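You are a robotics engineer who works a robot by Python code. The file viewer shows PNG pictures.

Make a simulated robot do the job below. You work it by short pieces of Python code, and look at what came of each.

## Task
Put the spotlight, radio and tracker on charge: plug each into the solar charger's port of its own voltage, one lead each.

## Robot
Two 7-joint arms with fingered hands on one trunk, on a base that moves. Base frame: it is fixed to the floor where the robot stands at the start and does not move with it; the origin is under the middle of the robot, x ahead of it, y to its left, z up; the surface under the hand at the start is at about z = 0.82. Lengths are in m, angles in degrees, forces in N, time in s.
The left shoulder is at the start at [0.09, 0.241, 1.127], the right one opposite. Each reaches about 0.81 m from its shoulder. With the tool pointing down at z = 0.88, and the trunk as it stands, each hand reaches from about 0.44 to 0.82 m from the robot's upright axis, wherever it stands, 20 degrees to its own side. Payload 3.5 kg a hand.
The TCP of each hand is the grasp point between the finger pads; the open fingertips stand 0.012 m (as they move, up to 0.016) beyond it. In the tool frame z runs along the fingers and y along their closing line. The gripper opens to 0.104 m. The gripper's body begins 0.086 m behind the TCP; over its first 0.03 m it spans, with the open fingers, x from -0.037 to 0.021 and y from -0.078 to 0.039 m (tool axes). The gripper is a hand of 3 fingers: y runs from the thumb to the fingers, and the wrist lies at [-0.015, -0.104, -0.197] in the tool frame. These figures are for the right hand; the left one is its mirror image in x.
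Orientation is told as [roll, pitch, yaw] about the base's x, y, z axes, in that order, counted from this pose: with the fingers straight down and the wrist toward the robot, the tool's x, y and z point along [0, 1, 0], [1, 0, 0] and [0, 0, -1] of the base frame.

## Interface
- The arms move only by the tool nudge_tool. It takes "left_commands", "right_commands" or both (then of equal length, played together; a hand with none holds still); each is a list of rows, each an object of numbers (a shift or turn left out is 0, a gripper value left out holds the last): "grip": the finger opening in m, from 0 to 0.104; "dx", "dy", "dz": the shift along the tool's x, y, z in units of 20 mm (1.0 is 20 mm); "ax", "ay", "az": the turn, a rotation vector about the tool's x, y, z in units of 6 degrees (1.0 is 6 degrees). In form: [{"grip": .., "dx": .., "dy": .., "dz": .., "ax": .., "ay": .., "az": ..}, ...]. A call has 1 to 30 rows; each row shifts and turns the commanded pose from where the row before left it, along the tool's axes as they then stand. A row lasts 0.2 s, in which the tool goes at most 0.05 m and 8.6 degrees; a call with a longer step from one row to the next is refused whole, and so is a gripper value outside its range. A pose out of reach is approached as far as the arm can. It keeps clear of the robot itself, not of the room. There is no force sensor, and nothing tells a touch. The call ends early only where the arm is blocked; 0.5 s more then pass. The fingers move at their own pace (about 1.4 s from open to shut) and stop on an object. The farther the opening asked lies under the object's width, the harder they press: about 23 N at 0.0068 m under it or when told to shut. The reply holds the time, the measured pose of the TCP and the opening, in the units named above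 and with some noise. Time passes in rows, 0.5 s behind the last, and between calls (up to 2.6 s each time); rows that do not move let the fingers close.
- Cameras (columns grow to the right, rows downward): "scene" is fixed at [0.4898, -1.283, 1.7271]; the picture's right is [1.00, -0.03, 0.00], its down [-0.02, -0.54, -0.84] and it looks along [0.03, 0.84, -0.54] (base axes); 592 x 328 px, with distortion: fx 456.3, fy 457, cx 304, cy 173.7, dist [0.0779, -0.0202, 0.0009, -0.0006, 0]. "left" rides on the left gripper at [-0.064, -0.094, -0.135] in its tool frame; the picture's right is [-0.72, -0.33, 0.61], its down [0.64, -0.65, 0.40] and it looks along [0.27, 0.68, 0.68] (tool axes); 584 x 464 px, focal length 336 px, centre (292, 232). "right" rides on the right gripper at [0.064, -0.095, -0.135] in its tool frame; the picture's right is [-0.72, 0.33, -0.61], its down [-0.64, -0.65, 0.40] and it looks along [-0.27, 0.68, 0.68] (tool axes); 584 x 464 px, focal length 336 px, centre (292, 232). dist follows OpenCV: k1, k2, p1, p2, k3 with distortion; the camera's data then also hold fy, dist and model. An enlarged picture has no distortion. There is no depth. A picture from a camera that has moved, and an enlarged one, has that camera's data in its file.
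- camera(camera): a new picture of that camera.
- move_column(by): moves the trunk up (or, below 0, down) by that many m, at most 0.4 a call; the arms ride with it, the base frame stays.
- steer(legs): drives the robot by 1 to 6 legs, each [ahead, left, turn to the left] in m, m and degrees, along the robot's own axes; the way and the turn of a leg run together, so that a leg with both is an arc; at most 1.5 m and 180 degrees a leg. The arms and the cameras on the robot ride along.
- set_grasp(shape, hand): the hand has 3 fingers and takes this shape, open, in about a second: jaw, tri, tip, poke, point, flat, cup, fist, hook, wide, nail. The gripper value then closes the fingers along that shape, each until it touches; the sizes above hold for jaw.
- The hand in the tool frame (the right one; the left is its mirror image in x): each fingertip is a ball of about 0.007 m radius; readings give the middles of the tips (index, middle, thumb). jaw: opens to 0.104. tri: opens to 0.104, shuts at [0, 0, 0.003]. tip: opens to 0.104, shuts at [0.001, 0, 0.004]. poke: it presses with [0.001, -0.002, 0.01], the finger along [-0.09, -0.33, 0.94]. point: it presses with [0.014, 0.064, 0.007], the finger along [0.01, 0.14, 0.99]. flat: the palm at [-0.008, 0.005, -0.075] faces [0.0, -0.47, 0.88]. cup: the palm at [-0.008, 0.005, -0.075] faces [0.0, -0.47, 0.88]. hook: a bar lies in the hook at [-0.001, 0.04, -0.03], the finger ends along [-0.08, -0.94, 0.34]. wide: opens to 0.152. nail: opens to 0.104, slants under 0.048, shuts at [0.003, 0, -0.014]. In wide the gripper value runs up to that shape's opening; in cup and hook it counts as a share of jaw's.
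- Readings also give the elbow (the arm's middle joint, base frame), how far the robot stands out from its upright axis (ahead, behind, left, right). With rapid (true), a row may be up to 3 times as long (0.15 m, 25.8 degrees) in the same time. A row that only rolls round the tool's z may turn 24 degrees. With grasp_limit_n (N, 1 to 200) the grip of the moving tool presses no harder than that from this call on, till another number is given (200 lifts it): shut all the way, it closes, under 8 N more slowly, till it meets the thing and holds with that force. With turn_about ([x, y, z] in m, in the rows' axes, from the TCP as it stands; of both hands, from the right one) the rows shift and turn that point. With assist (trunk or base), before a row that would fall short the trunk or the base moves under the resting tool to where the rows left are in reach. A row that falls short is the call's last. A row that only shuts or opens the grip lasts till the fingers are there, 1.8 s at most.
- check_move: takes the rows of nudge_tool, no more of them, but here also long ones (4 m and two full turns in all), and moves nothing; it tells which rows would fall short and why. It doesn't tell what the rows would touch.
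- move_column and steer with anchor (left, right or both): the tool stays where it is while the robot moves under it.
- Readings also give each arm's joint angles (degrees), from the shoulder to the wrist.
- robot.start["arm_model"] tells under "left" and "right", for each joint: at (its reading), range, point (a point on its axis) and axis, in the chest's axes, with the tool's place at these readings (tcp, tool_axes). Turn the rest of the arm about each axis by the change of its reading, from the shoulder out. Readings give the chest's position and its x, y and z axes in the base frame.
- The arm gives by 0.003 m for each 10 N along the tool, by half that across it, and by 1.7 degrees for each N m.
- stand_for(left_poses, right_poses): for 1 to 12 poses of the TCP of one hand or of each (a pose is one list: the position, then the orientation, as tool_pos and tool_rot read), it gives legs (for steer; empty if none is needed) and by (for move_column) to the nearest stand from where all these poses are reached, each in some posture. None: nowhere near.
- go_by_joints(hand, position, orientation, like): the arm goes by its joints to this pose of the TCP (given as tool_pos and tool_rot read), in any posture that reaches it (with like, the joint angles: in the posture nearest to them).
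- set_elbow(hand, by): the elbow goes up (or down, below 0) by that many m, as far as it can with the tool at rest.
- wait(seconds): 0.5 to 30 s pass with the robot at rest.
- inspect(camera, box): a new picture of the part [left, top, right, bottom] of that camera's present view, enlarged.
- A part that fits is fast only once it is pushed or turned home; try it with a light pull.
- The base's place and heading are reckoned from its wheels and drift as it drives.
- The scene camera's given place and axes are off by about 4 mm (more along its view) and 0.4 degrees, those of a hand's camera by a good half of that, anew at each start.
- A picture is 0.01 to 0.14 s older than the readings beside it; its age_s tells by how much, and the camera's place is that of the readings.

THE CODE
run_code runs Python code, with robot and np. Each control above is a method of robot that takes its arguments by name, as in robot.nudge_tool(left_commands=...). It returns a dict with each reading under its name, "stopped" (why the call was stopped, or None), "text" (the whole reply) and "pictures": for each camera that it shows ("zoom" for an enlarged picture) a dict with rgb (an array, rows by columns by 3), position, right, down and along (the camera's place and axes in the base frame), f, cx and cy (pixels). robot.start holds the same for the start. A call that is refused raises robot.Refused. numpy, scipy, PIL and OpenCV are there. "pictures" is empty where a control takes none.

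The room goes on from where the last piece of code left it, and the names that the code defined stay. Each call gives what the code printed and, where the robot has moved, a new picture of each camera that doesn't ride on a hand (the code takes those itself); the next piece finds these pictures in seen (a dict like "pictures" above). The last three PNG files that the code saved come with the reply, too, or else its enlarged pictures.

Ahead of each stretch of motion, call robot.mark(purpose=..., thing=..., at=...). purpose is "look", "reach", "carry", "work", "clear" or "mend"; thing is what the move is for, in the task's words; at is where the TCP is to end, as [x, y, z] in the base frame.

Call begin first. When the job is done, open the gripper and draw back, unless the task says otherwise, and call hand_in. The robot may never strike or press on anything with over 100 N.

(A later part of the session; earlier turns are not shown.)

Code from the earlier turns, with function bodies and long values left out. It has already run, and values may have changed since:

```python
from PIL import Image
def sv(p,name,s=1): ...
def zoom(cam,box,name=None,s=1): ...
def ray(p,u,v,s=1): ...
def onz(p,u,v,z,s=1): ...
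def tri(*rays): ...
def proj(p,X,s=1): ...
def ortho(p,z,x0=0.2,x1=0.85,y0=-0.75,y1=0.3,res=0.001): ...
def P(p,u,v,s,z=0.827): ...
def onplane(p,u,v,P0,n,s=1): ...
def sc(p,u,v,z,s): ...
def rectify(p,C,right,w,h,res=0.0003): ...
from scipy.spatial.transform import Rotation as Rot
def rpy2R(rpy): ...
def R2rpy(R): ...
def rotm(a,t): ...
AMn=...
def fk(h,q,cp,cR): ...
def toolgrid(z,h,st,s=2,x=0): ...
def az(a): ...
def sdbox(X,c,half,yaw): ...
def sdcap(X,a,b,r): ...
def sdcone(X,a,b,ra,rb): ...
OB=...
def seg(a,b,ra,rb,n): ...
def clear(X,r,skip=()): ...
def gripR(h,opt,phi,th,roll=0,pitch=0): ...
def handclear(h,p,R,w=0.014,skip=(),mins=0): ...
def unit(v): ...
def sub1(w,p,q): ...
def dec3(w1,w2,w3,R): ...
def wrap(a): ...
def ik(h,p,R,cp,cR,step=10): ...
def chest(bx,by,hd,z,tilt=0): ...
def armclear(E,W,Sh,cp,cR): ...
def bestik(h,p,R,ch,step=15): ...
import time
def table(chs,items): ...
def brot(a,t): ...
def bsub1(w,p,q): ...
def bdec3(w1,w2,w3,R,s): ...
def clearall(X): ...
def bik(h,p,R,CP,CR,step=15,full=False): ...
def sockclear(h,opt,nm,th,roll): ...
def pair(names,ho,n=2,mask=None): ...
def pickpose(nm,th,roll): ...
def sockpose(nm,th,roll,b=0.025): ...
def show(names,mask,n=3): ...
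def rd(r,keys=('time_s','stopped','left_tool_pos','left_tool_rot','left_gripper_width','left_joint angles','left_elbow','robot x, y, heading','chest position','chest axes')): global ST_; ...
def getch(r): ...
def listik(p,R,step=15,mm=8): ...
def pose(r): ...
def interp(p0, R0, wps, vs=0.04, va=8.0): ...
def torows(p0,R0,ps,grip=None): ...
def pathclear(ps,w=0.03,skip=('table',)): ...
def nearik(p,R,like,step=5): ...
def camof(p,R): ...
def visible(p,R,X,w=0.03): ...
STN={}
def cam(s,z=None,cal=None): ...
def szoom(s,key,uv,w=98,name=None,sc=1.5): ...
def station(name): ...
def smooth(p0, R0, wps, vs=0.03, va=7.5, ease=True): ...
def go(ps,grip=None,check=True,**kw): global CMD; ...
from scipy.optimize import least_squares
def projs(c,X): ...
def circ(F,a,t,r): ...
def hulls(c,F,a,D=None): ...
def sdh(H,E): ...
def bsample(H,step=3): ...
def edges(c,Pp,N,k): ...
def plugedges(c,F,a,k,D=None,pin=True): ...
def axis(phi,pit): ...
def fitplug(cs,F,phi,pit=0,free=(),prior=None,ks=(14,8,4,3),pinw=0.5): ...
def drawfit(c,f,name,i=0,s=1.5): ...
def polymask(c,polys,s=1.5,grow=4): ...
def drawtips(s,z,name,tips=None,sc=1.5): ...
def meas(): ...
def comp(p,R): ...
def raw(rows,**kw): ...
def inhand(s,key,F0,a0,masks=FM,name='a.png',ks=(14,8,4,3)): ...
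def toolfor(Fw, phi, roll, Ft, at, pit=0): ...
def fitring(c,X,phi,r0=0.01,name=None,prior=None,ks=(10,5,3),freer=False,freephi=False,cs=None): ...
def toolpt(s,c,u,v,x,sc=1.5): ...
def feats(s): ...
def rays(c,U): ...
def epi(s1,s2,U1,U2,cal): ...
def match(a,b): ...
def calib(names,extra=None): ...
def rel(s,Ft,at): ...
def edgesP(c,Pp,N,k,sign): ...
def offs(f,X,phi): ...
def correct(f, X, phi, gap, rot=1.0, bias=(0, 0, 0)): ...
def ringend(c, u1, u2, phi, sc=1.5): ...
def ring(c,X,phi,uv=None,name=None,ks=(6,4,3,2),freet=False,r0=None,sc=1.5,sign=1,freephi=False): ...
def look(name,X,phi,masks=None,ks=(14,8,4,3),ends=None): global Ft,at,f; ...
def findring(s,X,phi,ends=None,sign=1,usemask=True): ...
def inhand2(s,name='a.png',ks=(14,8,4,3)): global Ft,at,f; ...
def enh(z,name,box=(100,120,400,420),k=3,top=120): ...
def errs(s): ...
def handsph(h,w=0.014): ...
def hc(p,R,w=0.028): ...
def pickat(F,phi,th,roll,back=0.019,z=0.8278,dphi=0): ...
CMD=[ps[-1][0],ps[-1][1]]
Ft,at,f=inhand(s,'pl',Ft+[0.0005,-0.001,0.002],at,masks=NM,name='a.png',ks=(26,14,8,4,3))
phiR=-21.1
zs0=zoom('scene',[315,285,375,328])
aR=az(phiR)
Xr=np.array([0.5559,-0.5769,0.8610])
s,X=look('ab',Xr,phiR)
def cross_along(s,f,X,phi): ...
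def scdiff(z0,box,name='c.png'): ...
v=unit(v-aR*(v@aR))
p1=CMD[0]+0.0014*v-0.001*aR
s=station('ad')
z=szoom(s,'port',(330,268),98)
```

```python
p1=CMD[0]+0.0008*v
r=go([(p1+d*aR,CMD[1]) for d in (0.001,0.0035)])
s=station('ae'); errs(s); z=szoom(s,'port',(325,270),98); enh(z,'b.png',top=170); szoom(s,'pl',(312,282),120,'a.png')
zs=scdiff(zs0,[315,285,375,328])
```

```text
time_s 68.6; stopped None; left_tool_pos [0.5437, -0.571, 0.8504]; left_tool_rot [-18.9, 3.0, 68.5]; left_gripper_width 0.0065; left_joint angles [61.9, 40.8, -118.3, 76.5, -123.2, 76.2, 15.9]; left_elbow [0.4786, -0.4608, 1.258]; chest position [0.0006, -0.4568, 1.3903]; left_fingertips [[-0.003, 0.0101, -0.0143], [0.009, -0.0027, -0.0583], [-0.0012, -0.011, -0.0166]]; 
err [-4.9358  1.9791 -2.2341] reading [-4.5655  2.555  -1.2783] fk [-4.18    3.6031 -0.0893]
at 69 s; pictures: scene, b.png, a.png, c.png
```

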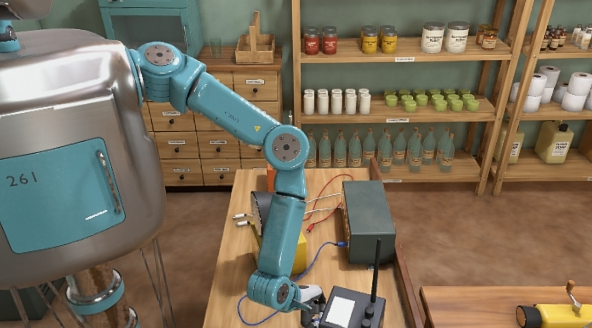

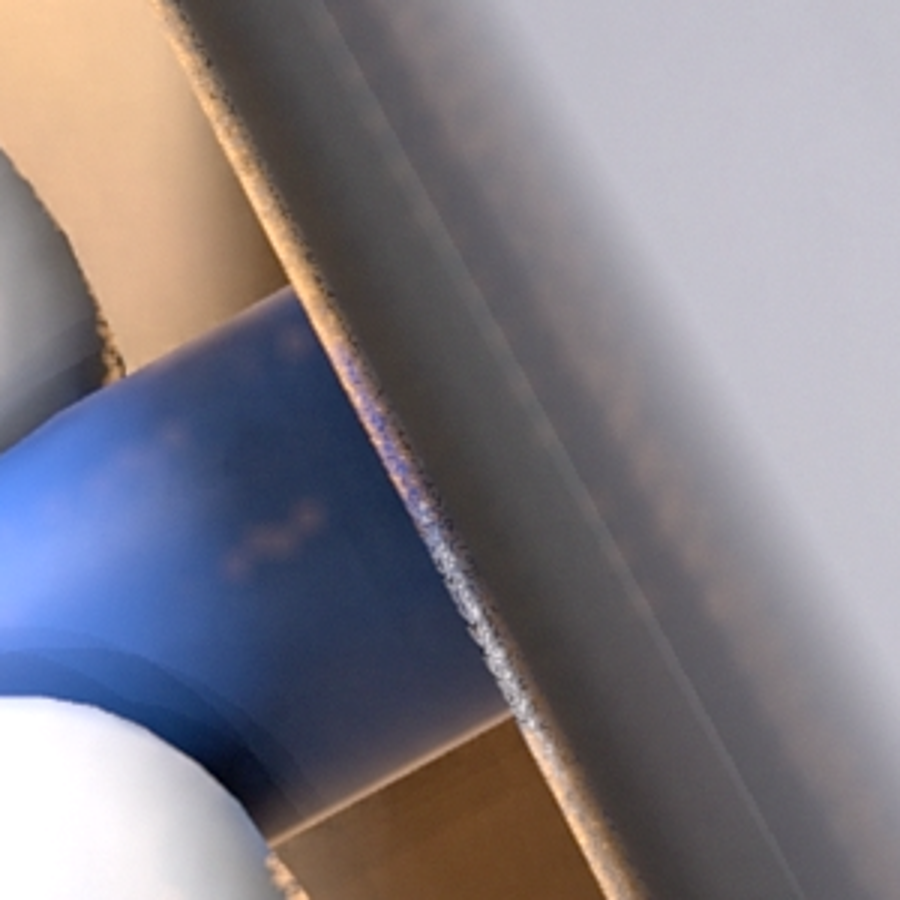

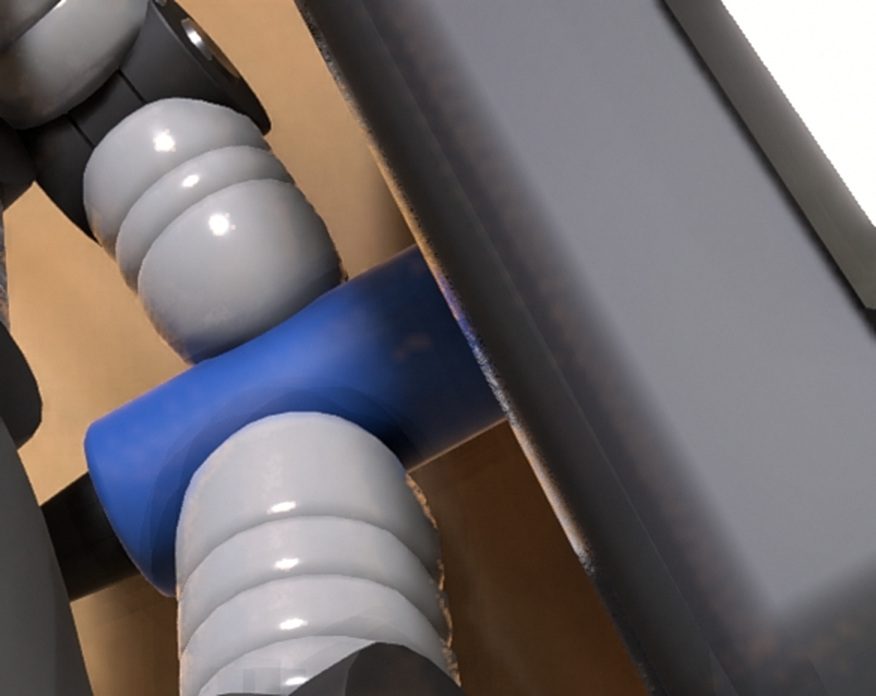

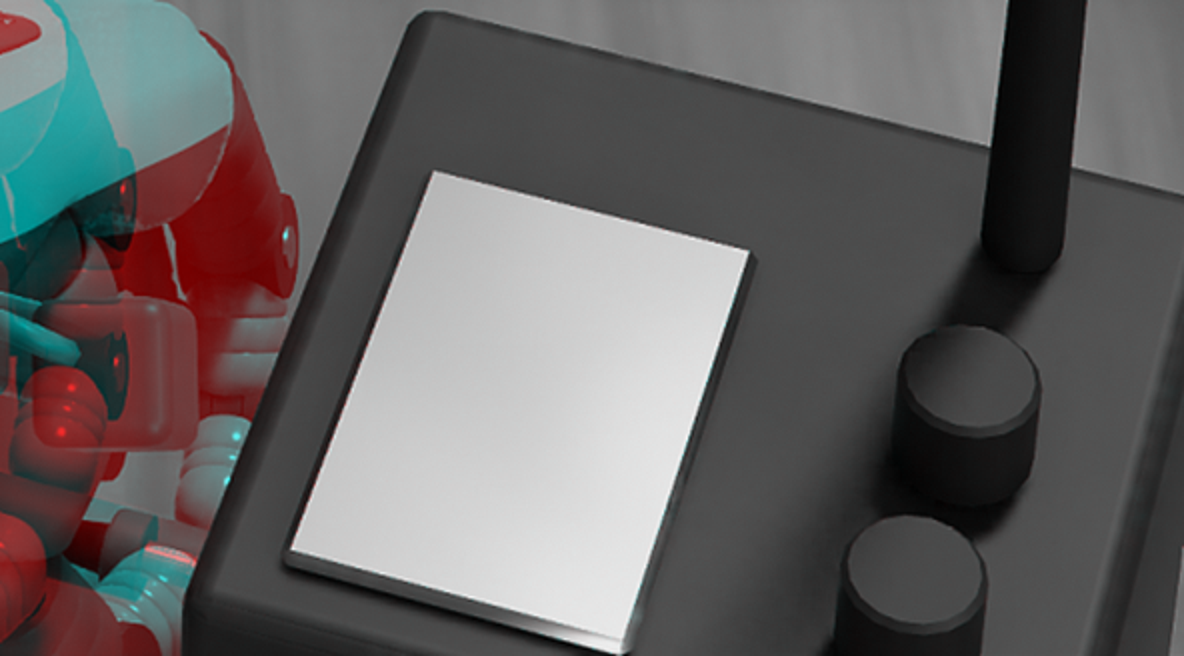

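```python
robot.mark(purpose='work',thing='light pull on the blue plug in the radio',at=(CMD[0]-0.009*aR).tolist())
p1=CMD[0].copy()-0.001*v
r=go([(p1-d*aR,CMD[1]) for d in (0.005,0.005,0.005,0.007,0.009)],grip=0.0,grasp_limit_n=3)
s=station('af'); errs(s); z=szoom(s,'port',(325,270),98); enh(z,'b.png',top=170); szoom(s,'pl',(312,282),120,'a.png')
```

```text
time_s 69.9; stopped None; left_tool_pos [0.5415, -0.5713, 0.8515]; left_tool_rot [-19.3, 3.2, 68.4]; left_gripper_width 0.0066; left_joint angles [61.9, 41.2, -118.4, 77.8, -124.0, 76.6, 17.1]; left_elbow [0.4798, -0.4614, 1.257]; chest position [0.0018, -0.4586, 1.3901]; left_fingertips [[-0.003, 0.0102, -0.0137], [0.009, -0.0041, -0.0547], [-0.0031, -0.0147, -0.016]]; 
err [ 0.8284 -0.4063  0.5455] reading [ 1.445  -1.4671  0.6778] fk [2.2858 0.1958 0.9949]
at 70 s; pictures: scene, b.png, a.png
```

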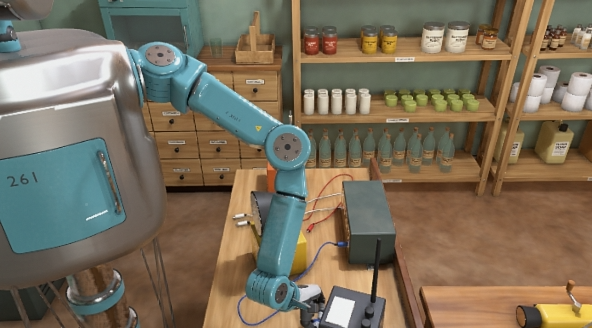

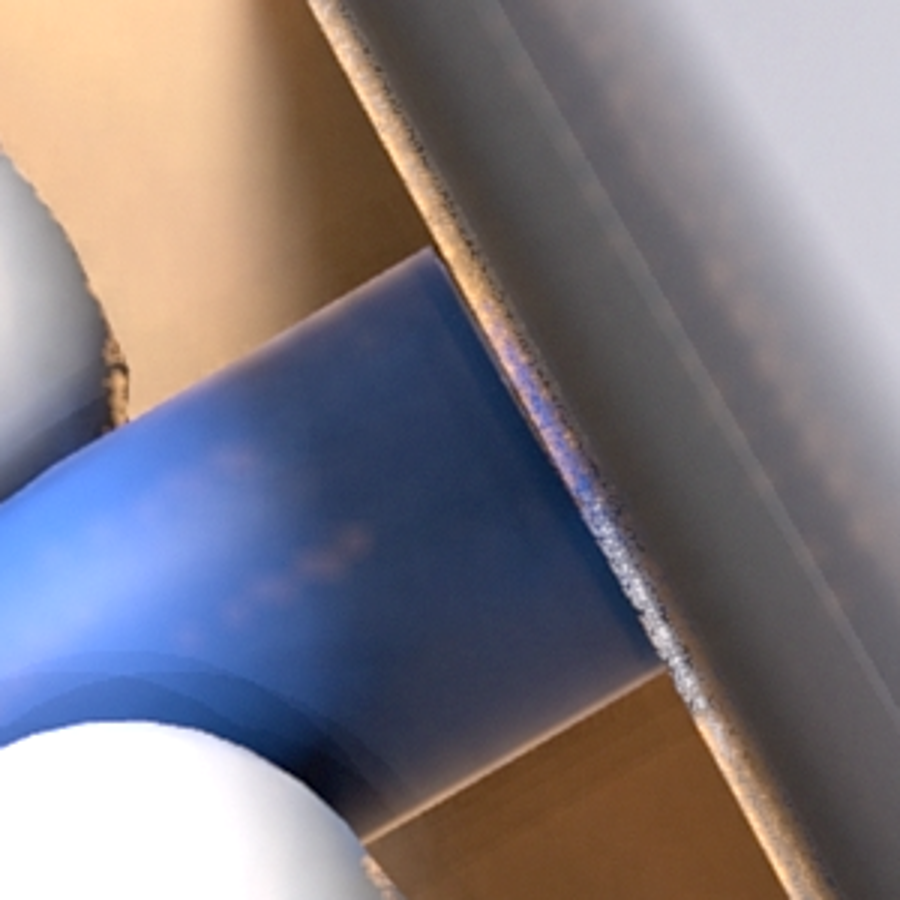

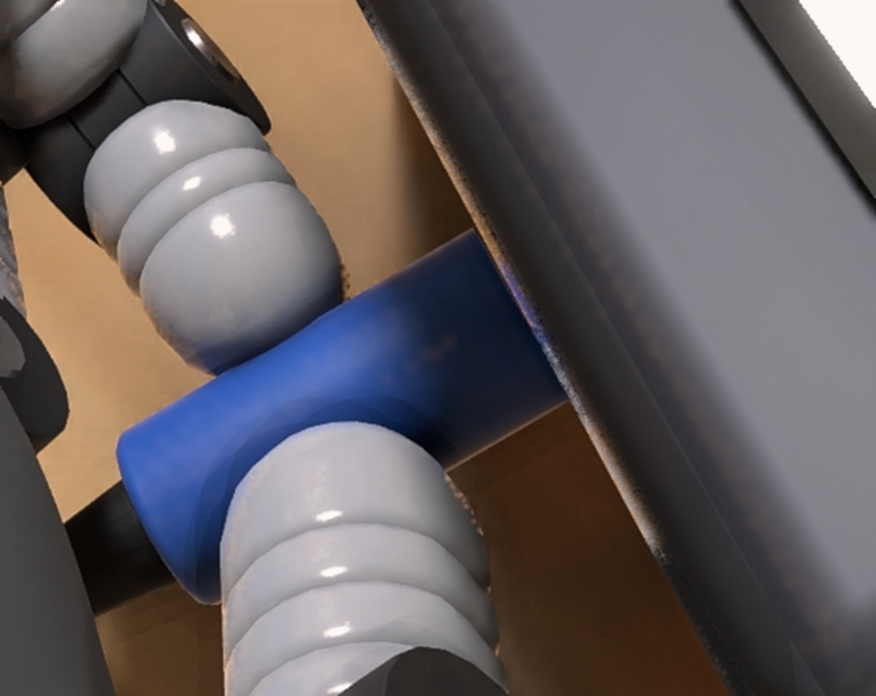

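```python
OB['tracker']=lambda X:sdbox(X,[0.464,0.054,0.875],[0.061,0.063,0.055],-1)
OB['tr ant']=lambda X:np.min([sdcap(X,[0.483,0.054,0.93],[0.483,0.054,1.1],0.005)]+[sdcap(X,[0.483,0.054-w,z],[0.483,0.054+w,z],0.004) for w,z in ((0.055,1.087),(0.064,1.042),(0.074,0.995))],0)
CH=getch(ST_)
SKS=dict(p12=([0.641,-0.120,0.861],-1.2),p24=([0.6397,-0.182,0.861],-1.2),p5=([0.6384,-0.244,0.861],-1.2),spot=([0.384,-0.342,0.861],16.5),tracker=([0.403,0.055,0.861],-1))
F0=np.array([-0.0197,-0.002,-0.004]); a0=np.array([-np.cos(np.radians(19)),0,np.sin(np.radians(19))])
def sp(nm,roll,gap): X,ph=SKS[nm]; return toolfor(np.array(X)-(gap+0.009)*az(ph),ph,roll,F0,a0)
def hc2(p,R,w=0.01):
    s=handsph('left',w); m=np.arange(len(s))>=11; m[5:8]=True; c=clear(s[m,:3]@R.T+p,s[m,3]); return c
for nm in SKS:
    print(nm,[(ro,int(1000*min(hc2(*sp(nm,ro,g))[0] for g in (0.014,-0.014)))) for ro in range(-50,31,10)])
PLS=dict(R1=([0.497,-0.184,0.8265],242),R2=([0.533,-0.203,0.8265],242),W1=([0.304,-0.119,0.8265],196),W2=([0.317,-0.155,0.8265],196))
for nm,(F,ph) in PLS.items():
    print(nm,[(th,ro,hc(*pickat(F,ph,th,ro))) for th in (19,22) for ro in (0,-4)])
for nm in ('R1','R2','W1','W2'):
    print(nm); listik(*pickat(*PLS[nm],19,0),step=30,mm=10)
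```

```text
p12 [(-50, 15), (-40, 18), (-30, 18), (-20, 17), (-10, 16), (0, 13), (10, 6), (20, -3), (30, -10)]
p24 [(-50, 11), (-40, 11), (-30, 11), (-20, 11), (-10, 11), (0, -6), (10, -14), (20, -22), (30, -11)]
p5 [(-50, 11), (-40, 11), (-30, 11), (-20, 0), (-10, -14), (0, -21), (10, -9), (20, -1), (30, -13)]
spot [(-50, -20), (-40, -19), (-30, -19), (-20, -19), (-10, -3), (0, 9), (10, 9), (20, 9), (30, 9)]
tracker [(-50, 9), (-40, 9), (-30, 9), (-20, 9), (-10, 9), (0, 9), (10, 9), (20, 9), (30, 9)]
R1 [(19, 0, (0.004, 'tr ant', 34)), (19, -4, (0.003, 'tr ant', 34)), (22, 0, (-0.004, 'tr ant', 34)), (22, -4, (-0.006, 'tr ant', 34))]
R2 [(19, 0, (0.01, 'tr ant', 34)), (19, -4, (0.018, 'tr ant', 34)), (22, 0, (0.004, 'tr ant', 34)), (22, -4, (0.012, 'tr ant', 34))]
W1 [(19, 0, (0.02, 'tracker', 32)), (19, -4, (0.025, 'tracker', 32)), (22, 0, (0.014, 'tracker', 32)), (22, -4, (0.019, 'tracker', 32))]
W2 [(19, 0, (0.035, 'tracker', 34)), (19, -4, (0.044, 'tracker', 34)), (22, 0, (0.028, 'tracker', 34)), (22, -4, (0.038, 'tracker', 34))]
R1
R2
W1
     [ -29   11   96   44   54  -99 -122] 15 23 [ 0.23 -0.19  1.14]
     [ -29   11   96   44 -126   99   58] 15 23 [ 0.23 -0.19  1.14]
     [ -40   13   70   44   82  -88 -117] 25 23 [ 0.22 -0.16  1.17]
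     [-40  13  70  44 -98  88  63] 25 23 [ 0.22 -0.16  1.17]
     [ -50   19   44   44  110  -77 -119] 16 23 [ 0.23 -0.13  1.2 ]
     [-50  19  44  44 -70  77  61] 16 23 [ 0.23 -0.13  1.2 ]
     [ -56   28   19   44  140  -67 -126] 10 23 [ 0.26 -0.11  1.22]
     [-56  28  19  44 -40  67  54] 10 23 [ 0.26 -0.11  1.22]
     [-50  48 -41  44  26  64  30] 15 23 [ 0.34 -0.13  1.24]
     [ -35   54  -81   44 -123  -72 -160] 12 23 [ 0.37 -0.15  1.23]
     [-35  54 -81  44  57  72  20] 30 23 [ 0.37 -0.15  1.23]
     [ 145  126   99   44 -123  -72 -160] 12 23 [ 0.37 -0.15  1.23]
     [145 126  99  44  57  72  20] 20 23 [ 0.37 -0.15  1.23]
     [ -18   51 -123   44   86   83   17] 24 23 [ 0.38 -0.18  1.2 ]
W2
     [ -29    6   87   56   61  -97 -113] 17 21 [ 0.21 -0.2   1.13]
     [ -29    6   87   56 -119   97   67] 17 21 [ 0.21 -0.2   1.13]
     [ -42   10   62   56   87  -83 -109] 23 21 [ 0.2  -0.16  1.17]
     [-42  10  62  56 -93  83  71] 23 21 [ 0.2  -0.16  1.17]
     [ -53   19   38   56  114  -69 -111] 13 21 [ 0.22 -0.12  1.21]
     [-53  19  38  56 -66  69  69] 13 21 [ 0.22 -0.12  1.21]
     [ -48   56  -48   56 -144  -58 -155] 17 21 [ 0.37 -0.14  1.25]
     [-48  56 -48  56  36  58  25] 17 21 [ 0.37 -0.14  1.25]
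     [ 132  124  132   56 -144  -58 -155] 15 21 [ 0.37 -0.14  1.25]
     [132 124 132  56  36  58  25] 15 21 [ 0.37 -0.14  1.25]
     [-24  60 -96  56  67  70  15] 41 21 [ 0.4  -0.18  1.23]
     [156 120  84  56  67  70  15] 14 21 [ 0.4  -0.18  1.23]
at 70 s; pictures: none, as the robot has not moved
```

```python
for nm,ro in (('p12',-20),('p24',-25),('p5',-35),('spot',5),('tracker',-10)):
    print(nm); listik(*sp(nm,ro,0.0),step=24,mm=10)
```

```text
p12
     [-30  20  60  73  18 -60 102] 36 76 [ 0.27 -0.19  1.15]
     [-42  28  46  73  29 -54 118] 24 84 [ 0.29 -0.15  1.19]
     [ -42   28   46   73 -151   54  -62] 12 84 [ 0.29 -0.15  1.19]
     [-52  39  31  73  37 -46 134] 14 85 [ 0.32 -0.12  1.23]
     [ -52   39   31   73 -143   46  -46] 14 85 [ 0.32 -0.12  1.23]
     [ -53   78  -29   73   35  -16 -157] 12 85 [ 0.46 -0.18  1.32]
     [ -53   78  -29   73 -145   16   23] 12 85 [ 0.46 -0.18  1.32]
     [  28   81 -129   73   -6  -12  -97] 18 85 [ 0.49 -0.24  1.32]
     [ 24  22 125  73 -27 -56  37] 22 9 [ 0.39 -0.38  1.13]
     [  24   22  125   73  153   56 -143] 10 9 [ 0.39 -0.38  1.13]
     [ -2  13  93  73  -5 -64  69] 36 13 [ 0.3 -0.3  1.1]
     [-16  15  76  73   7 -63  86] 37 51 [ 0.28 -0.24  1.12]
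p24
     [-34  22  49  80  24 -62 115] 31 46 [ 0.27 -0.17  1.16]
     [-45  33  35  80  34 -54 132] 20 48 [ 0.3  -0.14  1.21]
     [ -45   33   35   80 -146   54  -48] 17 48 [ 0.3  -0.14  1.21]
     [-54  46  22  80  40 -44 149] 11 48 [ 0.35 -0.12  1.25]
     [ -54   46   22   80 -140   44  -31] 11 48 [ 0.35 -0.12  1.25]
     [  17   85 -107   80   14  -15 -122] 40 48 [ 0.49 -0.23  1.33]
     [ -7   9  80  80   2 -69  82] 32 10 [ 0.27 -0.29  1.1 ]
     [-21  14  64  80  14 -67  99] 36 36 [ 0.26 -0.23  1.12]
p5
     [-36  25  42  83  35 -58 122] 29 28 [ 0.28 -0.17  1.17]
     [ -36   25   42   83 -145   58  -58] 19 28 [ 0.28 -0.17  1.17]
     [-47  38  29  83  43 -48 138] 19 28 [ 0.32 -0.13  1.22]
     [ -47   38   29   83 -137   48  -42] 19 28 [ 0.32 -0.13  1.22]
     [-55  52  16  83  48 -36 155] 10 28 [ 0.37 -0.13  1.27]
     [ -55   52   16   83 -132   36  -25] 10 28 [ 0.37 -0.13  1.27]
     [ -46   82  -31   83   23  -14 -140] 20 28 [ 0.47 -0.2   1.33]
     [ 47  24 136  83 -34 -60  23] 11 8 [ 0.43 -0.45  1.19]
     [  47   24  136   83  146   60 -157] 11 8 [ 0.43 -0.45  1.19]
     [-24  15  56  83  25 -67 106] 38 19 [ 0.26 -0.22  1.13]
spot
     [  57   44 -135  105   71  -70 -110] 11 49 [ 0.48 -0.43  1.24]
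     [  57   44 -135  105 -109   70   70] 11 49 [ 0.48 -0.43  1.24]
     [  32   53 -101  105   59  -88 -118] 26 23 [ 0.47 -0.34  1.21]
     [  32   53 -101  105 -121   88   62] 26 23 [ 0.47 -0.34  1.21]
tracker
     [-12   0 129  76  17 -53  26] 18 64 [ 0.2  -0.27  1.1 ]
     [-25  -7 108  76  24 -48  45] 16 43 [ 0.15 -0.24  1.12]
     [-39  -8  87  76  28 -41  64] 14 57 [ 0.12 -0.2   1.16]
     [ -39   -8   87   76 -152   41 -116] 12 57 [ 0.12 -0.2   1.16]
     [-53  -5  66  76  29 -34  86] 13 92 [ 0.11 -0.15  1.2 ]
     [ -53   -5   66   76 -151   34  -94] 13 92 [ 0.11 -0.15  1.2 ]
     [-48  63 -73  76 -28 -41 -84] 17 107 [ 0.39 -0.14  1.28]
     [-48  63 -73  76 152  41  96] 12 107 [ 0.39 -0.14  1.28]
     [132 117 107  76 -28 -41 -84] 29 107 [ 0.39 -0.14  1.28]
     [132 117 107  76 152  41  96] 12 107 [ 0.39 -0.14  1.28]
     [ -18   61 -119   76  -24  -48  -65] 27 107 [ 0.41 -0.18  1.24]
at 70 s; pictures: none, as the robot has not moved
```

```python
RG=AMn['left']['rg']
def follow(q,ps,ch=None,W=None,sub=4):
    ch=ch or CH; q=np.array(q,float); out=[]; p0,R0,_,_=fk('left',q,*ch); W=np.ones(7) if W is None else W
    for p1,R1 in ps:
        rv=Rot.from_matrix(R0.T@R1).as_rotvec()
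        for k in range(1,sub+1):
            pt=p0+(p1-p0)*k/sub; Rt=R0@Rot.from_rotvec(rv*k/sub).as_matrix()
            for it in range(4):
                p,R,pts,axs=fk('left',q,*ch); e=np.r_[pt-p,0.3*Rot.from_matrix(Rt@R.T).as_rotvec()]
                J=np.vstack([np.cross(axs,p-pts).T,0.3*axs.T]); mg=np.minimum(q-RG[:,0],RG[:,1]-q); w=W*np.clip(mg/12,0.02,1)
                dq=w*(J.T@np.linalg.solve((J*w)@J.T+1e-5*np.eye(6),e)); q=np.clip(q+np.degrees(dq),RG[:,0],RG[:,1])
        p,R,pts,axs=fk('left',q,*ch); out.append((q.copy(),np.linalg.norm(p-p1),pts)); p0,R0=p1,R1
    return out
for a,b in (('a','b'),('e','f'),('u','v'),('y','z')):
    A,B=STN[a],STN[b]; o=follow(A['q'],interp(A['p'],A['R'],[(B['p'],B['R'])],0.02)); print(np.round(o[-1][0]),np.round(B['q']))
def armc(pts):
    E,W=pts[3],pts[5]; X=np.array([E+(W-E)*t for t in np.linspace(0,0.9,8)]); return clear(X,np.linspace(0.045,0.032,8))
def report(q,ps,w=0.028,every=2):
    o=follow(q,ps)
    for i,((p,R),(qq,e,pts)) in enumerate(zip(ps,o)):
        if i%every==0 or i==len(ps)-1:
            c=armc(pts); print(i,np.round(p,3),np.round(qq).astype(int),'err %.0f'%(e*1000),hc(p,R,w),'arm',round(c[0],3),c[1])
    return o[-1][0]
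qn=np.array(ST_['left_joint angles'])
def G(phi,th=19,ro=0): return gripR('left','B',phi,th,ro)
pkR1=pickat(*PLS['R1'],19,0,dphi=10); hovR1=(pkR1[0]+[0,0,0.04],pkR1[1])
print('front')
ps=smooth(*CMD,[(CMD[0]+[-0.012,0.004,0.03],CMD[1]),(np.array([0.40,-0.52,0.90]),G(-15)),(np.array([0.31,-0.42,0.90]),G(-5)),(np.array([0.30,-0.22,0.92]),G(-10))],vs=0.04)
q1=report(qn,ps); print(visible(*ps[-1],[0.403,0.055,0.885]),camof(*ps[-1])['position'])
ps2=smooth(*ps[-1],[(np.array([0.38,-0.14,0.92]),G(-55)),hovR1],vs=0.04); q2=report(q1,ps2)
print('back')
ps=smooth(*CMD,[(CMD[0]+[-0.012,0.004,0.03],CMD[1]),(np.array([0.56,-0.45,0.95]),G(-21)),(np.array([0.60,-0.30,0.97]),G(-45)),(np.array([0.56,-0.2,0.96]),G(-85)),hovR1],vs=0.04)
q3=report(qn,ps)
```

```text
[  64.   54. -124.   57.  -94.   70.    5.] [  62.   55. -122.   56.  -95.   70.    5.]
[  60.   61. -132.   81. -113.   73.   21.] [  54.   63. -124.   81. -117.   76.   20.]
[  56.   52. -114.   53. -104.   65.    4.] [  55.   52. -111.   52. -105.   65.    3.]
[  61.   41. -119.   82. -124.   78.   20.] [  60.   42. -117.   82. -125.   79.   20.]
front
0 [ 0.531 -0.567  0.878] [  65   44 -118   86 -124   81   20] err 0 (0.021, 'radio', 10) arm 0.158 radio
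2 [ 0.479 -0.551  0.894] [  65   44 -118   96 -122   89   30] err 0 (0.075, 'radio', 2) arm 0.166 lamp
4 [ 0.4  -0.52  0.9 ] [  61   40 -117  106 -120   96   46] err 0 (0.058, 'spot', 11) arm 0.155 lamp
6 [ 0.332 -0.464  0.9  ] [  54   38 -117  114 -120   98   64] err 0 (0.06, 'spot', 11) arm 0.128 lamp
8 [ 0.307 -0.392  0.901] [  47   41 -121  122 -126   97   74] err 0 (0.066, 'spot', 11) arm 0.095 lamp
10 [ 0.302 -0.319  0.907] [  42   46 -129  128 -138   97   80] err 0 (0.053, 'spot', 10) arm 0.071 lamp
12 [ 0.3   -0.251  0.916] [  36   50 -137  131 -150   96   85] err 0 (0.066, 'spot', 0) arm 0.065 lamp
13 [ 0.3  -0.22  0.92] [  33   52 -140  131 -156   96   87] err 0 (0.066, 'lamp', 35) arm 0.068 lamp
('OK', array([267.,  95.])) [ 0.2999 -0.3159  1.0685]
0 [ 0.308 -0.205  0.92 ] [  31   52 -144  130 -161   97   85] err 0 (0.066, 'lamp', 35) arm 0.07 lamp
2 [ 0.329 -0.174  0.92 ] [  28   53 -147  126 -164   99   81] err 7 (0.071, 'lamp', 35) arm 0.072 lamp
4 [ 0.356 -0.148  0.92 ] [  24   54 -147  121 -164  102   76] err 14 (0.085, 'lamp', 35) arm 0.075 lamp
6 [ 0.388 -0.14   0.919] [  24   56 -147  118 -164  103   68] err 20 (0.085, 'tracker', 19) arm 0.076 lamp
8 [ 0.424 -0.142  0.908] [  25   58 -147  113 -164  102   60] err 31 (0.066, 'tr ant', 24) arm 0.071 lamp
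10 [ 0.46  -0.149  0.886] [  25   57 -147  106 -164   99   54] err 42 (0.06, 'tr ant', 25) arm 0.058 lamp
12 [ 0.493 -0.162  0.863] [  26   55 -147   98 -164   95   52] err 48 (0.041, 'tr ant', 32) arm 0.041 lamp
13 [ 0.507 -0.17   0.853] [  26   54 -147   95 -164   93   52] err 50 (0.033, 'tr ant', 34) arm 0.034 lamp
back
0 [ 0.529 -0.567  0.877] [  65   44 -118   86 -124   81   20] err 0 (0.023, 'radio', 10) arm 0.158 radio
2 [ 0.537 -0.531  0.918] [  70   53 -120   99 -126   86   21] err 0 (0.03, 'radio', 8) arm 0.169 lamp
4 [ 0.558 -0.456  0.949] [  73   68 -124  110 -131   87   19] err 0 (0.052, 'radio', 2) arm 0.142 lamp
6 [ 0.584 -0.374  0.964] [  74   88 -130  119 -151   79    6] err 0 (0.029, 'lamp', 25) arm 0.102 lamp
8 [ 0.6   -0.297  0.97 ] [  59  103 -124  119 -164   62   -2] err 19 (0.028, 'lamp', 32) arm 0.101 lamp
10 [ 0.591 -0.249  0.968] [ 112  147 -139  114 -164   44  -77] err 20 (0.053, 'charger', 10) arm 0.118 lamp
12 [ 0.571 -0.214  0.964] [ 101  147 -139  107 -164   19  -85] err 13 (0.055, 'charger', 10) arm 0.145 tr ant
14 [ 0.55  -0.191  0.948] [  96  146 -144   97 -164   -1  -93] err 0 (0.057, 'charger', 10) arm 0.098 tr ant
16 [ 0.521 -0.175  0.886] [ 105  143 -147   81 -164  -18 -102] err 84 (0.043, 'tr ant', 34) arm 0.051 tr ant
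17 [ 0.507 -0.17   0.853] [ 109  143 -147   73 -164  -26 -104] err 135 (0.033, 'tr ant', 34) arm 0.03 tr ant
at 70 s; pictures: none, as the robot has not moved
```

```python
pkR2=pickat(*PLS['R2'],19,0,dphi=5); hovR2=(pkR2[0]+[0,0,0.04],pkR2[1])
for q,mg,E,W,Sh in ik('left',*hovR2,*CH,15):
    if q[5]<0 and q[2]<0 and mg>5: print(np.round(q),round(mg),np.round(E,2))
w1=(CMD[0]+[-0.012,0.004,0.03],CMD[1])
def score(ps,q0):
    o=follow(q0,ps,sub=2); c=min(min(handclear('left',p,R,0.028)[0],armc(pts)[0]) for (p,R),(qq,e,pts) in list(zip(ps,o))[1:-1])
    e=max(a[1] for a in o); mg=min(np.minimum(a[0]-RG[:,0],RG[:,1]-a[0]).min() for a in o); dq=np.abs(np.diff([q0]+[a[0] for a in o],axis=0)).max()
    return c,e,mg,dq,o[-1][0]
rng=np.random.default_rng(0); out=[]
t0=time.time()
while time.time()-t0<100:
    P2=np.array([rng.uniform(0.53,0.62),rng.uniform(-0.47,-0.42),rng.uniform(0.92,0.99)]); A2=(rng.uniform(-20,5),rng.uniform(5,20),rng.uniform(-25,0))
    P3=np.array([rng.uniform(0.58,0.66),rng.uniform(-0.36,-0.28),rng.uniform(0.95,1.02)]); A3=(rng.uniform(-30,5),rng.uniform(0,20),rng.uniform(-55,-20))
    P4=np.array([rng.uniform(0.55,0.62),rng.uniform(-0.26,-0.18),rng.uniform(0.92,1.0)]); A4=(rng.uniform(-75,-30),rng.uniform(5,25),rng.uniform(-45,-10))
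    wp=[w1,(P2,G(*A2)),(P3,G(*A3)),(P4,G(*A4)),hovR2]; ps=smooth(*CMD,wp,vs=0.04)
    if min(handclear('left',p,R,0.028)[0] for p,R in ps[1:-1])<0.018: continue
    c,e,mg,dq,qe=score(ps,qn)
    if e<0.002: out.append((min(c*1000,mg*1.5,30)-0.3*len(ps)-0.2*dq,c,mg,dq,len(ps),qe,wp,(P2,A2,P3,A3,P4,A4)))
out.sort(key=lambda a:-a[0]); print(len(out))
for o in out[:5]: print(np.round(o[:5],3),np.round(o[5]),[np.round(x,2) for x in o[7]])
```

```text
[ -57.   66.  -29.   64. -110.  -44. -130.] 9 [ 0.41 -0.15  1.3 ]
[ -43.   72.  -55.   64.  -96.  -52. -133.] 23 [ 0.44 -0.17  1.3 ]
[ -18.   74.  -92.   64.  -83.  -60. -133.] 39 [ 0.46 -0.2   1.29]
[   7.   71. -128.   64.  -72.  -68. -131.] 19 [ 0.47 -0.23  1.27]
1
[-12.179   0.019   0.686  24.043  28.   ] [  17.   68. -146.   64.  -64.  -73. -128.] [array([ 0.56, -0.45,  0.97]), array([  4.04,  13.21, -20.54]), array([ 0.63, -0.35,  0.99]), array([-27.67,  11.63, -26.01]), array([ 0.58, -0.21,  0.96]), array([-50.07,  21.13, -30.98])]
at 70 s; pictures: none, as the robot has not moved
```

```python
from scipy.optimize import minimize
from scipy.interpolate import CubicSpline
def jplan(qa,qb,nv=3,n=22,margin=0.03,w=0.028,init=None,skipends=2,zmin=0.86):
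    hs=handsph('left',w); tv=np.linspace(0,1,nv+2); ts=np.linspace(0,1,n+1)
    def path(x): return CubicSpline(tv,np.vstack([qa,x.reshape(nv,7),qb]))(ts)
    def res(x):
        Q=path(x); F=[fk('left',q,*CH) for q in Q]; Pp=np.array([a[0] for a in F]); Rr=Rot.from_matrix(np.array([a[1] for a in F]))
        X=np.array([np.vstack([hs[:,:3]@a[1].T+a[0],[a[2][3]+(a[2][5]-a[2][3])*t for t in np.linspace(0,0.9,6)]]) for a in F]); rad=np.r_[hs[:,3],np.linspace(0.045,0.032,6)]
        d=clearall(X)-rad; m=np.minimum(margin,min(d[0].min(),d[-1].min())+0.012*np.minimum(np.arange(n+1),np.arange(n+1)[::-1]))
        mg=np.minimum(Q-RG[:,0],RG[:,1]-Q)
        return np.r_[np.diff(Pp,axis=0).ravel()/0.04,np.degrees((Rr[:-1].inv()*Rr[1:]).as_rotvec()).ravel()/8,np.diff(Q,axis=0).ravel()/14,(np.maximum(m[:,None]-d,0)*200).ravel(),(np.maximum(16-mg,0)*0.3).ravel()]
    x0=np.array([qa+(qb-qa)*t for t in tv[1:-1]]).ravel() if init is None else init
    so=least_squares(res,x0,x_scale=10,max_nfev=25,diff_step=1e-4); return CubicSpline(tv,np.vstack([qa,so.x.reshape(nv,7),qb])),so.cost
def jrows(sp_,vs=0.044,va=8.0):
    ts=np.linspace(0,1,400); F=[fk('left',sp_(t),*CH)[:2] for t in ts]; Pp=np.array([a[0] for a in F]); Rr=Rot.from_matrix(np.array([a[1] for a in F]))
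    dl=np.maximum(np.maximum(np.linalg.norm(np.diff(Pp,axis=0),axis=1)/vs,np.degrees((Rr[:-1].inv()*Rr[1:]).magnitude())/va),np.abs(np.diff(sp_(ts),axis=0)).max(1)/12)
    T=np.r_[0,np.cumsum(dl)]; n=int(np.ceil(T[-1])); return [fk('left',sp_(t),*CH)[:2] for t in np.interp(np.linspace(0,T[-1],n+1)[1:],T,ts)]
qa=follow(qn,interp(*CMD,[w1]))[-1][0]; qb=nearik(*hovR2,np.array([-25,73,-82,64,-86,-58,-133]))[0]
t0=time.time(); sp1,cost=jplan(qa,qb); print(cost,time.time()-t0)
ps=[w1]+jrows(sp1); print(len(ps)); q3=report(qn,ps,every=1); print([np.round(R2rpy(R)) for p,R in ps[::3]])
```

```text
8 [ 0.871 -0.267  1.113] [ 152  135 -130   65 -164    5  -77] err 0 (0.177, 'charger', 32) arm 0.14 lamp
19 [ 0.886 -0.253  1.13 ] [ 154  133 -129   60 -164    0  -84] err 0 (0.19, 'charger', 32) arm 0.15 lamp
20 [ 0.901 -0.241  1.153] [ 153  128 -129   55 -164   -4  -88] err 0 (0.21, 'charger', 32) arm 0.168 lamp
21 [ 0.916 -0.235  1.182] [ 151  123 -130   50 -164   -9  -91] err 0 (0.234, 'charger', 34) arm 0.191 lamp
22 [ 0.929 -0.237  1.214] [ 148  117 -132   45 -164  -14  -92] err 0 (0.262, 'charger', 34) arm 0.211 tr ant
23 [ 0.941 -0.25   1.247] [ 145  111 -134   40 -164  -18  -91] err 0 (0.293, 'charger', 34) arm 0.237 tr ant
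24 [ 0.951 -0.274  1.276] [ 142  104 -137   36 -164  -22  -90] err 0 (0.326, 'charger', 34) arm 0.262 lamp
25 [ 0.958 -0.31   1.298] [ 144   97 -146   32 -164  -26  -88] err 0 (0.344, 'radio ant', 35) arm 0.281 lamp
26 [ 0.96  -0.352  1.308] [ 125   88 -147   28 -146  -30  -92] err 0 (0.332, 'radio ant', 35) arm 0.303 lamp
27 [ 0.959 -0.396  1.307] [ 117   82 -147   26 -144  -33  -89] err 0 (0.315, 'radio ant', 35) arm 0.309 lamp
28 [ 0.954 -0.438  1.297] [ 111   77 -147   23 -144  -35  -85] err 0 (0.294, 'radio ant', 35) arm 0.31 lamp
29 [ 0.946 -0.477  1.279] [ 105   72 -147   21 -144  -36  -82] err 0 (0.269, 'radio ant', 35) arm 0.307 lamp
30 [ 0.935 -0.512  1.254] [ 100   68 -147   19 -145  -37  -79] err 0 (0.243, 'radio ant', 35) arm 0.294 radio ant
31 [ 0.921 -0.542  1.225] [  95   65 -147   18 -145  -38  -76] err 0 (0.214, 'radio ant', 35) arm 0.268 radio ant
32 [ 0.906 -0.567  1.193] [  90   61 -147   17 -145  -38  -73] err 0 (0.185, 'radio ant', 35) arm 0.24 radio ant
33 [ 0.888 -0.587  1.158] [  86   58 -147   16 -145  -38  -70] err 0 (0.154, 'radio ant', 35) arm 0.212 radio ant
34 [ 0.87  -0.603  1.122] [  82   55 -147   15 -144  -38  -68] err 0 (0.123, 'radio ant', 35) arm 0.184 radio ant
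35 [ 0.85  -0.613  1.084] [  77   53 -147   15 -144  -38  -65] err 0 (0.091, 'radio ant', 35) arm 0.155 radio ant
36 [ 0.828 -0.619  1.046] [  73   51 -147   14 -143  -38  -63] err 0 (0.059, 'radio ant', 35) arm 0.127 radio ant
37 [ 0.806 -0.619  1.008] [  69   49 -147   14 -143  -37  -60] err 0 (0.028, 'radio ant', 35) arm 0.102 radio ant
38 [ 0.784 -0.616  0.971] [  65   47 -147   14 -142  -36  -58] err 0 (0.001, 'radio ant', 35) arm 0.08 radio ant
39 [ 0.761 -0.607  0.934] [  61   45 -147   14 -141  -35  -56] err 0 (-0.008, 'radio ant', 35) arm 0.067 radio ant
40 [ 0.738 -0.595  0.899] [  57   44 -147   15 -139  -34  -54] err 0 (-0.002, 'radio ant', 35) arm 0.065 radio ant
41 [ 0.715 -0.578  0.866] [  53   43 -147   16 -138  -33  -53] err 0 (-0.002, 'radio', 1) arm 0.071 radio ant
42 [ 0.692 -0.557  0.835] [  50   42 -147   16 -136  -31  -51] err 0 (0.006, 'radio', 0) arm 0.084 radio ant
43 [ 0.671 -0.532  0.806] [  46   41 -147   17 -134  -30  -50] err 0 (0.012, 'radio', 9) arm 0.092 lamp
44 [ 0.65  -0.503  0.78 ] [  43   41 -147   19 -131  -28  -49] err 0 (0.019, 'radio', 35) arm 0.067 lamp
45 [ 0.63  -0.471  0.757] [  39   41 -147   20 -128  -26  -49] err 0 (0.022, 'radio', 35) arm 0.043 lamp
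46 [ 0.612 -0.437  0.738] [  36   41 -147   22 -124  -24  -49] err 0 (0.016, 'charger', 34) arm 0.018 lamp
47 [ 0.594 -0.399  0.722] [  33   42 -147   24 -120  -22  -49] err 0 (0.007, 'charger', 32) arm -0.005 lamp
48 [ 0.579 -0.36   0.71 ] [  30   42 -146   26 -115  -20  -51] err 0 (0.002, 'charger', 25) arm -0.022 lamp
49 [ 0.565 -0.319  0.703] [  27   43 -146   29 -110  -17  -54] err 0 (0.003, 'spot', 35) arm -0.033 lamp
50 [ 0.553 -0.277  0.699] [  24   44 -145   31 -102  -15  -58] err 0 (-0.004, 'spot', 35) arm -0.032 lamp
51 [ 0.543 -0.235  0.7  ] [  22   46 -144   34  -93  -12  -65] err 0 (-0.001, 'spot', 35) arm -0.023 lamp
52 [ 0.536 -0.192  0.707] [  19   49 -141   37  -80  -10  -78] err 0 (0.004, 'spot', 35) arm -0.004 lamp
53 [ 0.531 -0.15   0.718] [  18   50 -143   41  -58   -9  -94] err 0 (0.012, 'spot', 35) arm 0.017 lamp
54 [ 0.53  -0.109  0.734] [  18   52 -147   45  -37  -10 -110] err 0 (0.023, 'spot', 35) arm 0.036 lamp
55 [ 0.533 -0.071  0.757] [  18   55 -147   49  -15  -11 -130] err 0 (0.043, 'spot', 35) arm 0.056 lamp
56 [ 0.54  -0.038  0.784] [  19   59 -147   54    4  -13 -148] err 0 (0.03, 'tracker', 17) arm 0.075 lamp
57 [ 0.552 -0.011  0.817] [  22   64 -147   59   17  -17 -163] err 0 (0.019, 'tracker', 0) arm 0.082 tr ant
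58 [0.569 0.007 0.853] [  27   69 -147   64   26  -22 -172] err 12 (0.017, 'tracker', 2) arm 0.091 tr ant
59 [0.588 0.015 0.891] [  37   76 -147   70   32  -29 -172] err 55 (0.029, 'tracker', 2) arm 0.105 lamp
60 [0.61  0.012 0.929] [  47   85 -147   76   34  -38 -172] err 45 (0.05, 'tracker', 2) arm 0.124 lamp
61 [ 0.63  -0.002  0.965] [ -66   98  -31   82   36  -44 -172] err 65 (0.063, 'charger', 2) arm 0.126 lamp
62 [ 0.649 -0.025  0.998] [ -66  112  -37   89   40  -41 -172] err 93 (0.065, 'charger', 2) arm 0.136 lamp
63 [ 0.663 -0.055  1.026] [ -66  121  -40   94   43  -43 -172] err 85 (0.083, 'charger', 2) arm 0.146 lamp
64 [ 0.671 -0.091  1.049] [ -66  130  -42  100   45  -44 -172] err 81 (0.104, 'charger', 2) arm 0.158 lamp
65 [ 0.672 -0.131  1.067] [ -66  139  -43  106   48  -45 -172] err 82 (0.096, 'lamp', 35) arm 0.173 lamp
66 [ 0.666 -0.172  1.081] [ -66  147  -43  111   50  -45 -172] err 73 (0.081, 'lamp', 35) arm 0.187 lamp
67 [ 0.65  -0.21   1.089] [ -66  147  -40  115   56  -47 -172] err 28 (0.07, 'lamp', 35) arm 0.177 lamp
68 [ 0.63  -0.235  1.092] [ -66  147  -36  118   62  -49 -172] err 13 (0.068, 'lamp', 35) arm 0.17 lamp
69 [ 0.609 -0.249  1.091] [ -66  147  -32  120   67  -51 -172] err 21 (0.065, 'lamp', 35) arm 0.165 lamp
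70 [ 0.588 -0.252  1.087] [ -66  147  -31  121   73  -50 -172] err 23 (0.06, 'lamp', 35) arm 0.163 lamp
71 [ 0.569 -0.247  1.078] [ -66  147  -33  121   77  -33 -172] err 50 (0.056, 'lamp', 35) arm 0.164 lamp
72 [ 0.553 -0.238  1.065] [ -6   0  48 123 -50 -91 -24] err 0 (0.051, 'lamp', 2) arm 0.05 lamp
73 [ 0.541 -0.23   1.049] [ -4   1  51 120 -47 -96 -27] err 0 (0.044, 'lamp', 2) arm 0.044 lamp
74 [ 0.533 -0.224  1.031] [  -2    2   56  117  -43 -100  -29] err 0 (0.038, 'lamp', 2) arm 0.036 lamp
75 [ 0.528 -0.22   1.013] [   0    4   61  114  -38 -102  -30] err 0 (0.033, 'lamp', 2) arm 0.03 lamp
76 [ 0.528 -0.218  0.993] [   3    5   66  110  -32 -103  -31] err 0 (0.032, 'lamp', 2) arm 0.026 lamp
77 [ 0.53  -0.217  0.974] [   4    7   72  106  -26 -103  -31] err 0 (0.035, 'lamp', 2) arm 0.02 lamp
78 [ 0.535 -0.214  0.956] [   6    9   78  102  -19 -102  -33] err 0 (0.039, 'charger', 11) arm 0.016 lamp
79 [ 0.542 -0.211  0.938] [   6   11   84   97  -11 -100  -35] err 0 (0.027, 'charger', 11) arm 0.014 lamp
80 [ 0.549 -0.206  0.921] [  6  13  90  92  -4 -97 -38] err 0 (0.018, 'charger', 11) arm 0.016 lamp
81 [ 0.555 -0.199  0.905] [  5  14  96  87   4 -94 -42] err 0 (0.013, 'charger', 12) arm 0.016 lamp
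82 [ 0.559 -0.193  0.89 ] [  4  16 101  81  12 -91 -48] err 0 (0.012, 'charger', 11) arm 0.019 lamp
83 [ 0.558 -0.187  0.876] [  2  16 107  75  21 -89 -55] err 0 (0.015, 'charger', 11) arm 0.025 lamp
84 [ 0.552 -0.186  0.864] [  0  17 111  70  29 -88 -63] err 0 (0.024, 'charger', 11) arm 0.032 lamp
85 [ 0.543 -0.189  0.853] [ -2  16 115  64  37 -88 -72] err 0 (0.026, 'tr ant', 34) arm 0.039 lamp
[array([-19.,   3.,  69.]), array([-22.,   7.,  69.]), array([-27.,  13.,  67.]), array([-35.,  21.,  62.]), array([-53.,  26.,  49.]), array([-70.,  13.,  41.]), array([-67., -10.,  42.]), array([-59., -33.,  35.]), array([-40., -48.,  12.]), array([-17., -46., -20.]), array([ -9., -36., -36.]), array([-10., -24., -42.]), array([-13., -12., -42.]), array([-16.,  -0., -39.]), array([-17.,  11., -33.]), array([-15.,  20., -22.]), array([-7., 25., -6.]), array([ 4., 24., 12.]), array([14., 15., 28.]), array([20.,  0., 38.]), array([ 23., -16.,  40.]), array([ 30., -26.,  31.]), array([ 43., -26.,  13.]), array([ 58., -10.,  -2.]), array([61., 12.,  3.]), array([48., 29.,  9.]), array([22., 35.,  2.]), array([ -3.,  26., -10.]), array([-17.,   7., -20.])]
at 70 s; pictures: none, as the robot has not moved
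```

```python
print(np.round(qa),np.round(qb))
def jl(qa,qb,n=10):
    pa=fk('left',qa,*CH)[0]; pb=fk('left',qb,*CH)[0]
    for t in np.linspace(0,1,n+1):
        p,R,pts,_=fk('left',qa+(qb-qa)*t,*CH); print(round(t,2),np.round(p,3),np.round(R2rpy(R)),'W',np.round(pts[5],2),hc(p,R),round(armc(pts)[0],3),'dev %.2f'%np.linalg.norm(np.cross(p-pa,unit(pb-pa))))
jl(qa,qb)
```

```text
[  65.   45. -118.   87. -124.   82.   20.] [ -27.   74.  -79.   64.  -88.  -57. -133.]
0.0 [ 0.528 -0.566  0.881] [-19.   3.  69.] W [ 0.42 -0.63  1.07] (0.024, 'radio', 10) 0.161 dev 0.00
0.1 [ 0.476 -0.53   0.818] [-2. 10. 65.] W [ 0.43 -0.58  1.03] (0.044, 'radio', 35) 0.124 dev 0.08
0.2 [ 0.43  -0.496  0.777] [ 9. 20. 62.] W [ 0.43 -0.53  1.  ] (0.043, 'spot', 24) 0.077 dev 0.14
0.3 [ 0.396 -0.465  0.752] [15. 31. 60.] W [ 0.43 -0.48  0.97] (0.003, 'spot', 24) 0.03 dev 0.18
0.4 [ 0.379 -0.434  0.74 ] [15. 41. 54.] W [ 0.44 -0.42  0.96] (-0.022, 'spot', 26) -0.019 dev 0.20
0.5 [ 0.379 -0.4    0.736] [ 7. 48. 44.] W [ 0.44 -0.35  0.95] (-0.068, 'spot', 32) -0.067 dev 0.20
0.6 [ 0.394 -0.362  0.741] [-7. 49. 27.] W [ 0.44 -0.29  0.95] (-0.074, 'spot', 32) -0.044 dev 0.19
0.7 [ 0.421 -0.319  0.753] [-20.  42.  11.] W [ 0.45 -0.23  0.96] (-0.039, 'spot', 30) 0.011 dev 0.16
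0.8 [ 0.457 -0.274  0.776] [-26.  30.  -2.] W [ 0.46 -0.17  0.98] (-0.006, 'spot', 4) 0.063 dev 0.12
0.9 [ 0.498 -0.229  0.809] [-25.  16. -12.] W [ 0.47 -0.12  1.  ] (0.02, 'spot', 0) 0.08 dev 0.06
1.0 [ 0.543 -0.189  0.853] [-19.   0. -23.] W [ 0.48 -0.08  1.03] (0.026, 'tr ant', 34) 0.044 dev 0.00
at 70 s; pictures: none, as the robot has not moved
```

```python
def ikn(p,R,like,wt=np.array([1,1,1,1,1,3,1])):
    s=ik('left',np.array(p),R,*CH,5); return min(s,key=lambda a:np.linalg.norm((a[0]-like)*wt))[0]
Q1=ikn([0.575,-0.45,0.92],G(-5,19,-15),np.array([50,65,-105,85,-120,55,10]))
Q2=ikn([0.59,-0.32,0.91],G(-5,15,-45),np.array([10,82,-80,90,-100,5,-20]))
Q3=ikn([0.58,-0.22,0.90],G(-55,19,-28),np.array([-20,80,-75,80,-90,-35,-75]))
for q in (Q1,Q2,Q3): print(np.round(q))
t0=time.time(); sp1,cost=jplan(qa,qb,init=np.r_[Q1,Q2,Q3],margin=0.025); print(cost,time.time()-t0)
ps=[w1]+jrows(sp1); print(len(ps))
if len(ps)<45:
    q3=report(qn,ps,every=2); print(np.round(sp1(np.linspace(0,1,9)))); print([np.round(R2rpy(R)) for p,R in ps[::3]])
```

```text
[  65.   74. -115.  104. -128.   70.   25.]
[-36.  98. -48.  98. -40. -12. -68.]
[-21.  94. -76.  87. -75. -22. -85.]
32.74950441616819 5.442012548446655
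25
0 [ 0.528 -0.566  0.881] [  65   45 -118   87 -124   82   20] err 0 (0.024, 'radio', 10) arm 0.161 radio
2 [ 0.57  -0.56   0.956] [  75   54 -117   95 -120   88   13] err 0 (0.032, 'radio', 8) arm 0.157 radio ant
4 [ 0.595 -0.538  1.035] [  86   67 -115  104 -116   95    4] err 0 (0.061, 'radio ant', 0) arm 0.164 radio ant
6 [ 0.586 -0.495  1.093] [  95   85 -110  115 -110   96  -11] err 0 (0.082, 'radio ant', 2) arm 0.211 radio ant
8 [ 0.562 -0.473  1.068] [  94   97 -112  118 -106   82  -25] err 0 (0.113, 'lamp', 19) arm 0.221 radio ant
10 [ 0.558 -0.447  1.008] [  89  102 -121  113 -106   60  -37] err 0 (0.068, 'lamp', 21) arm 0.189 lamp
12 [ 0.562 -0.399  0.956] [  86  104 -131  106 -106   40  -48] err 0 (0.036, 'charger', 11) arm 0.13 lamp
14 [ 0.56  -0.338  0.922] [  82  105 -141   99 -103   21  -64] err 0 (0.024, 'charger', 12) arm 0.103 lamp
16 [ 0.551 -0.281  0.907] [  77  105 -147   93  -45    3 -135] err 18 (0.024, 'charger', 13) arm 0.113 lamp
18 [ 0.546 -0.244  0.899] [  93  119 -147   89  -38    7 -172] err 82 (0.024, 'spot', 2) arm 0.142 lamp
20 [ 0.545 -0.22   0.886] [ 117  146 -144   82  -84   29 -172] err 0 (0.024, 'charger', 11) arm 0.087 tr ant
22 [ 0.546 -0.203  0.87 ] [ 137  147 -121   79 -112   52 -172] err 147 (0.027, 'charger', 11) arm 0.126 tr ant
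24 [ 0.543 -0.189  0.853] [ -60   64  -22   64 -115  -41 -129] err 0 (0.026, 'tr ant', 34) arm 0.04 tr ant
[[  65.   45. -118.   87. -124.   82.   20.]
 [  98.   81. -116.  113. -111.   97.   -7.]
 [  99.   98. -117.  118. -106.   81.  -26.]
 [  80.  102. -119.  110. -105.   49.  -40.]
 [  51.  100. -117.   99. -103.   14.  -55.]
 [  24.   96. -110.   92.  -95.  -13.  -75.]
 [   1.   91.  -99.   86.  -87.  -32.  -96.]
 [ -17.   85.  -88.   78.  -82.  -46. -116.]
 [ -27.   74.  -79.   64.  -88.  -57. -133.]]
[array([-19.,   3.,  69.]), array([-18.,   2.,  72.]), array([-8., 13., 72.]), array([-1., 32., 67.]), array([-6., 39., 58.]), array([-15.,  38.,  38.]), array([-24.,  29.,  14.]), array([-24.,  14.,  -5.]), array([-19.,   0., -23.])]
at 70 s; pictures: none, as the robot has not moved
```

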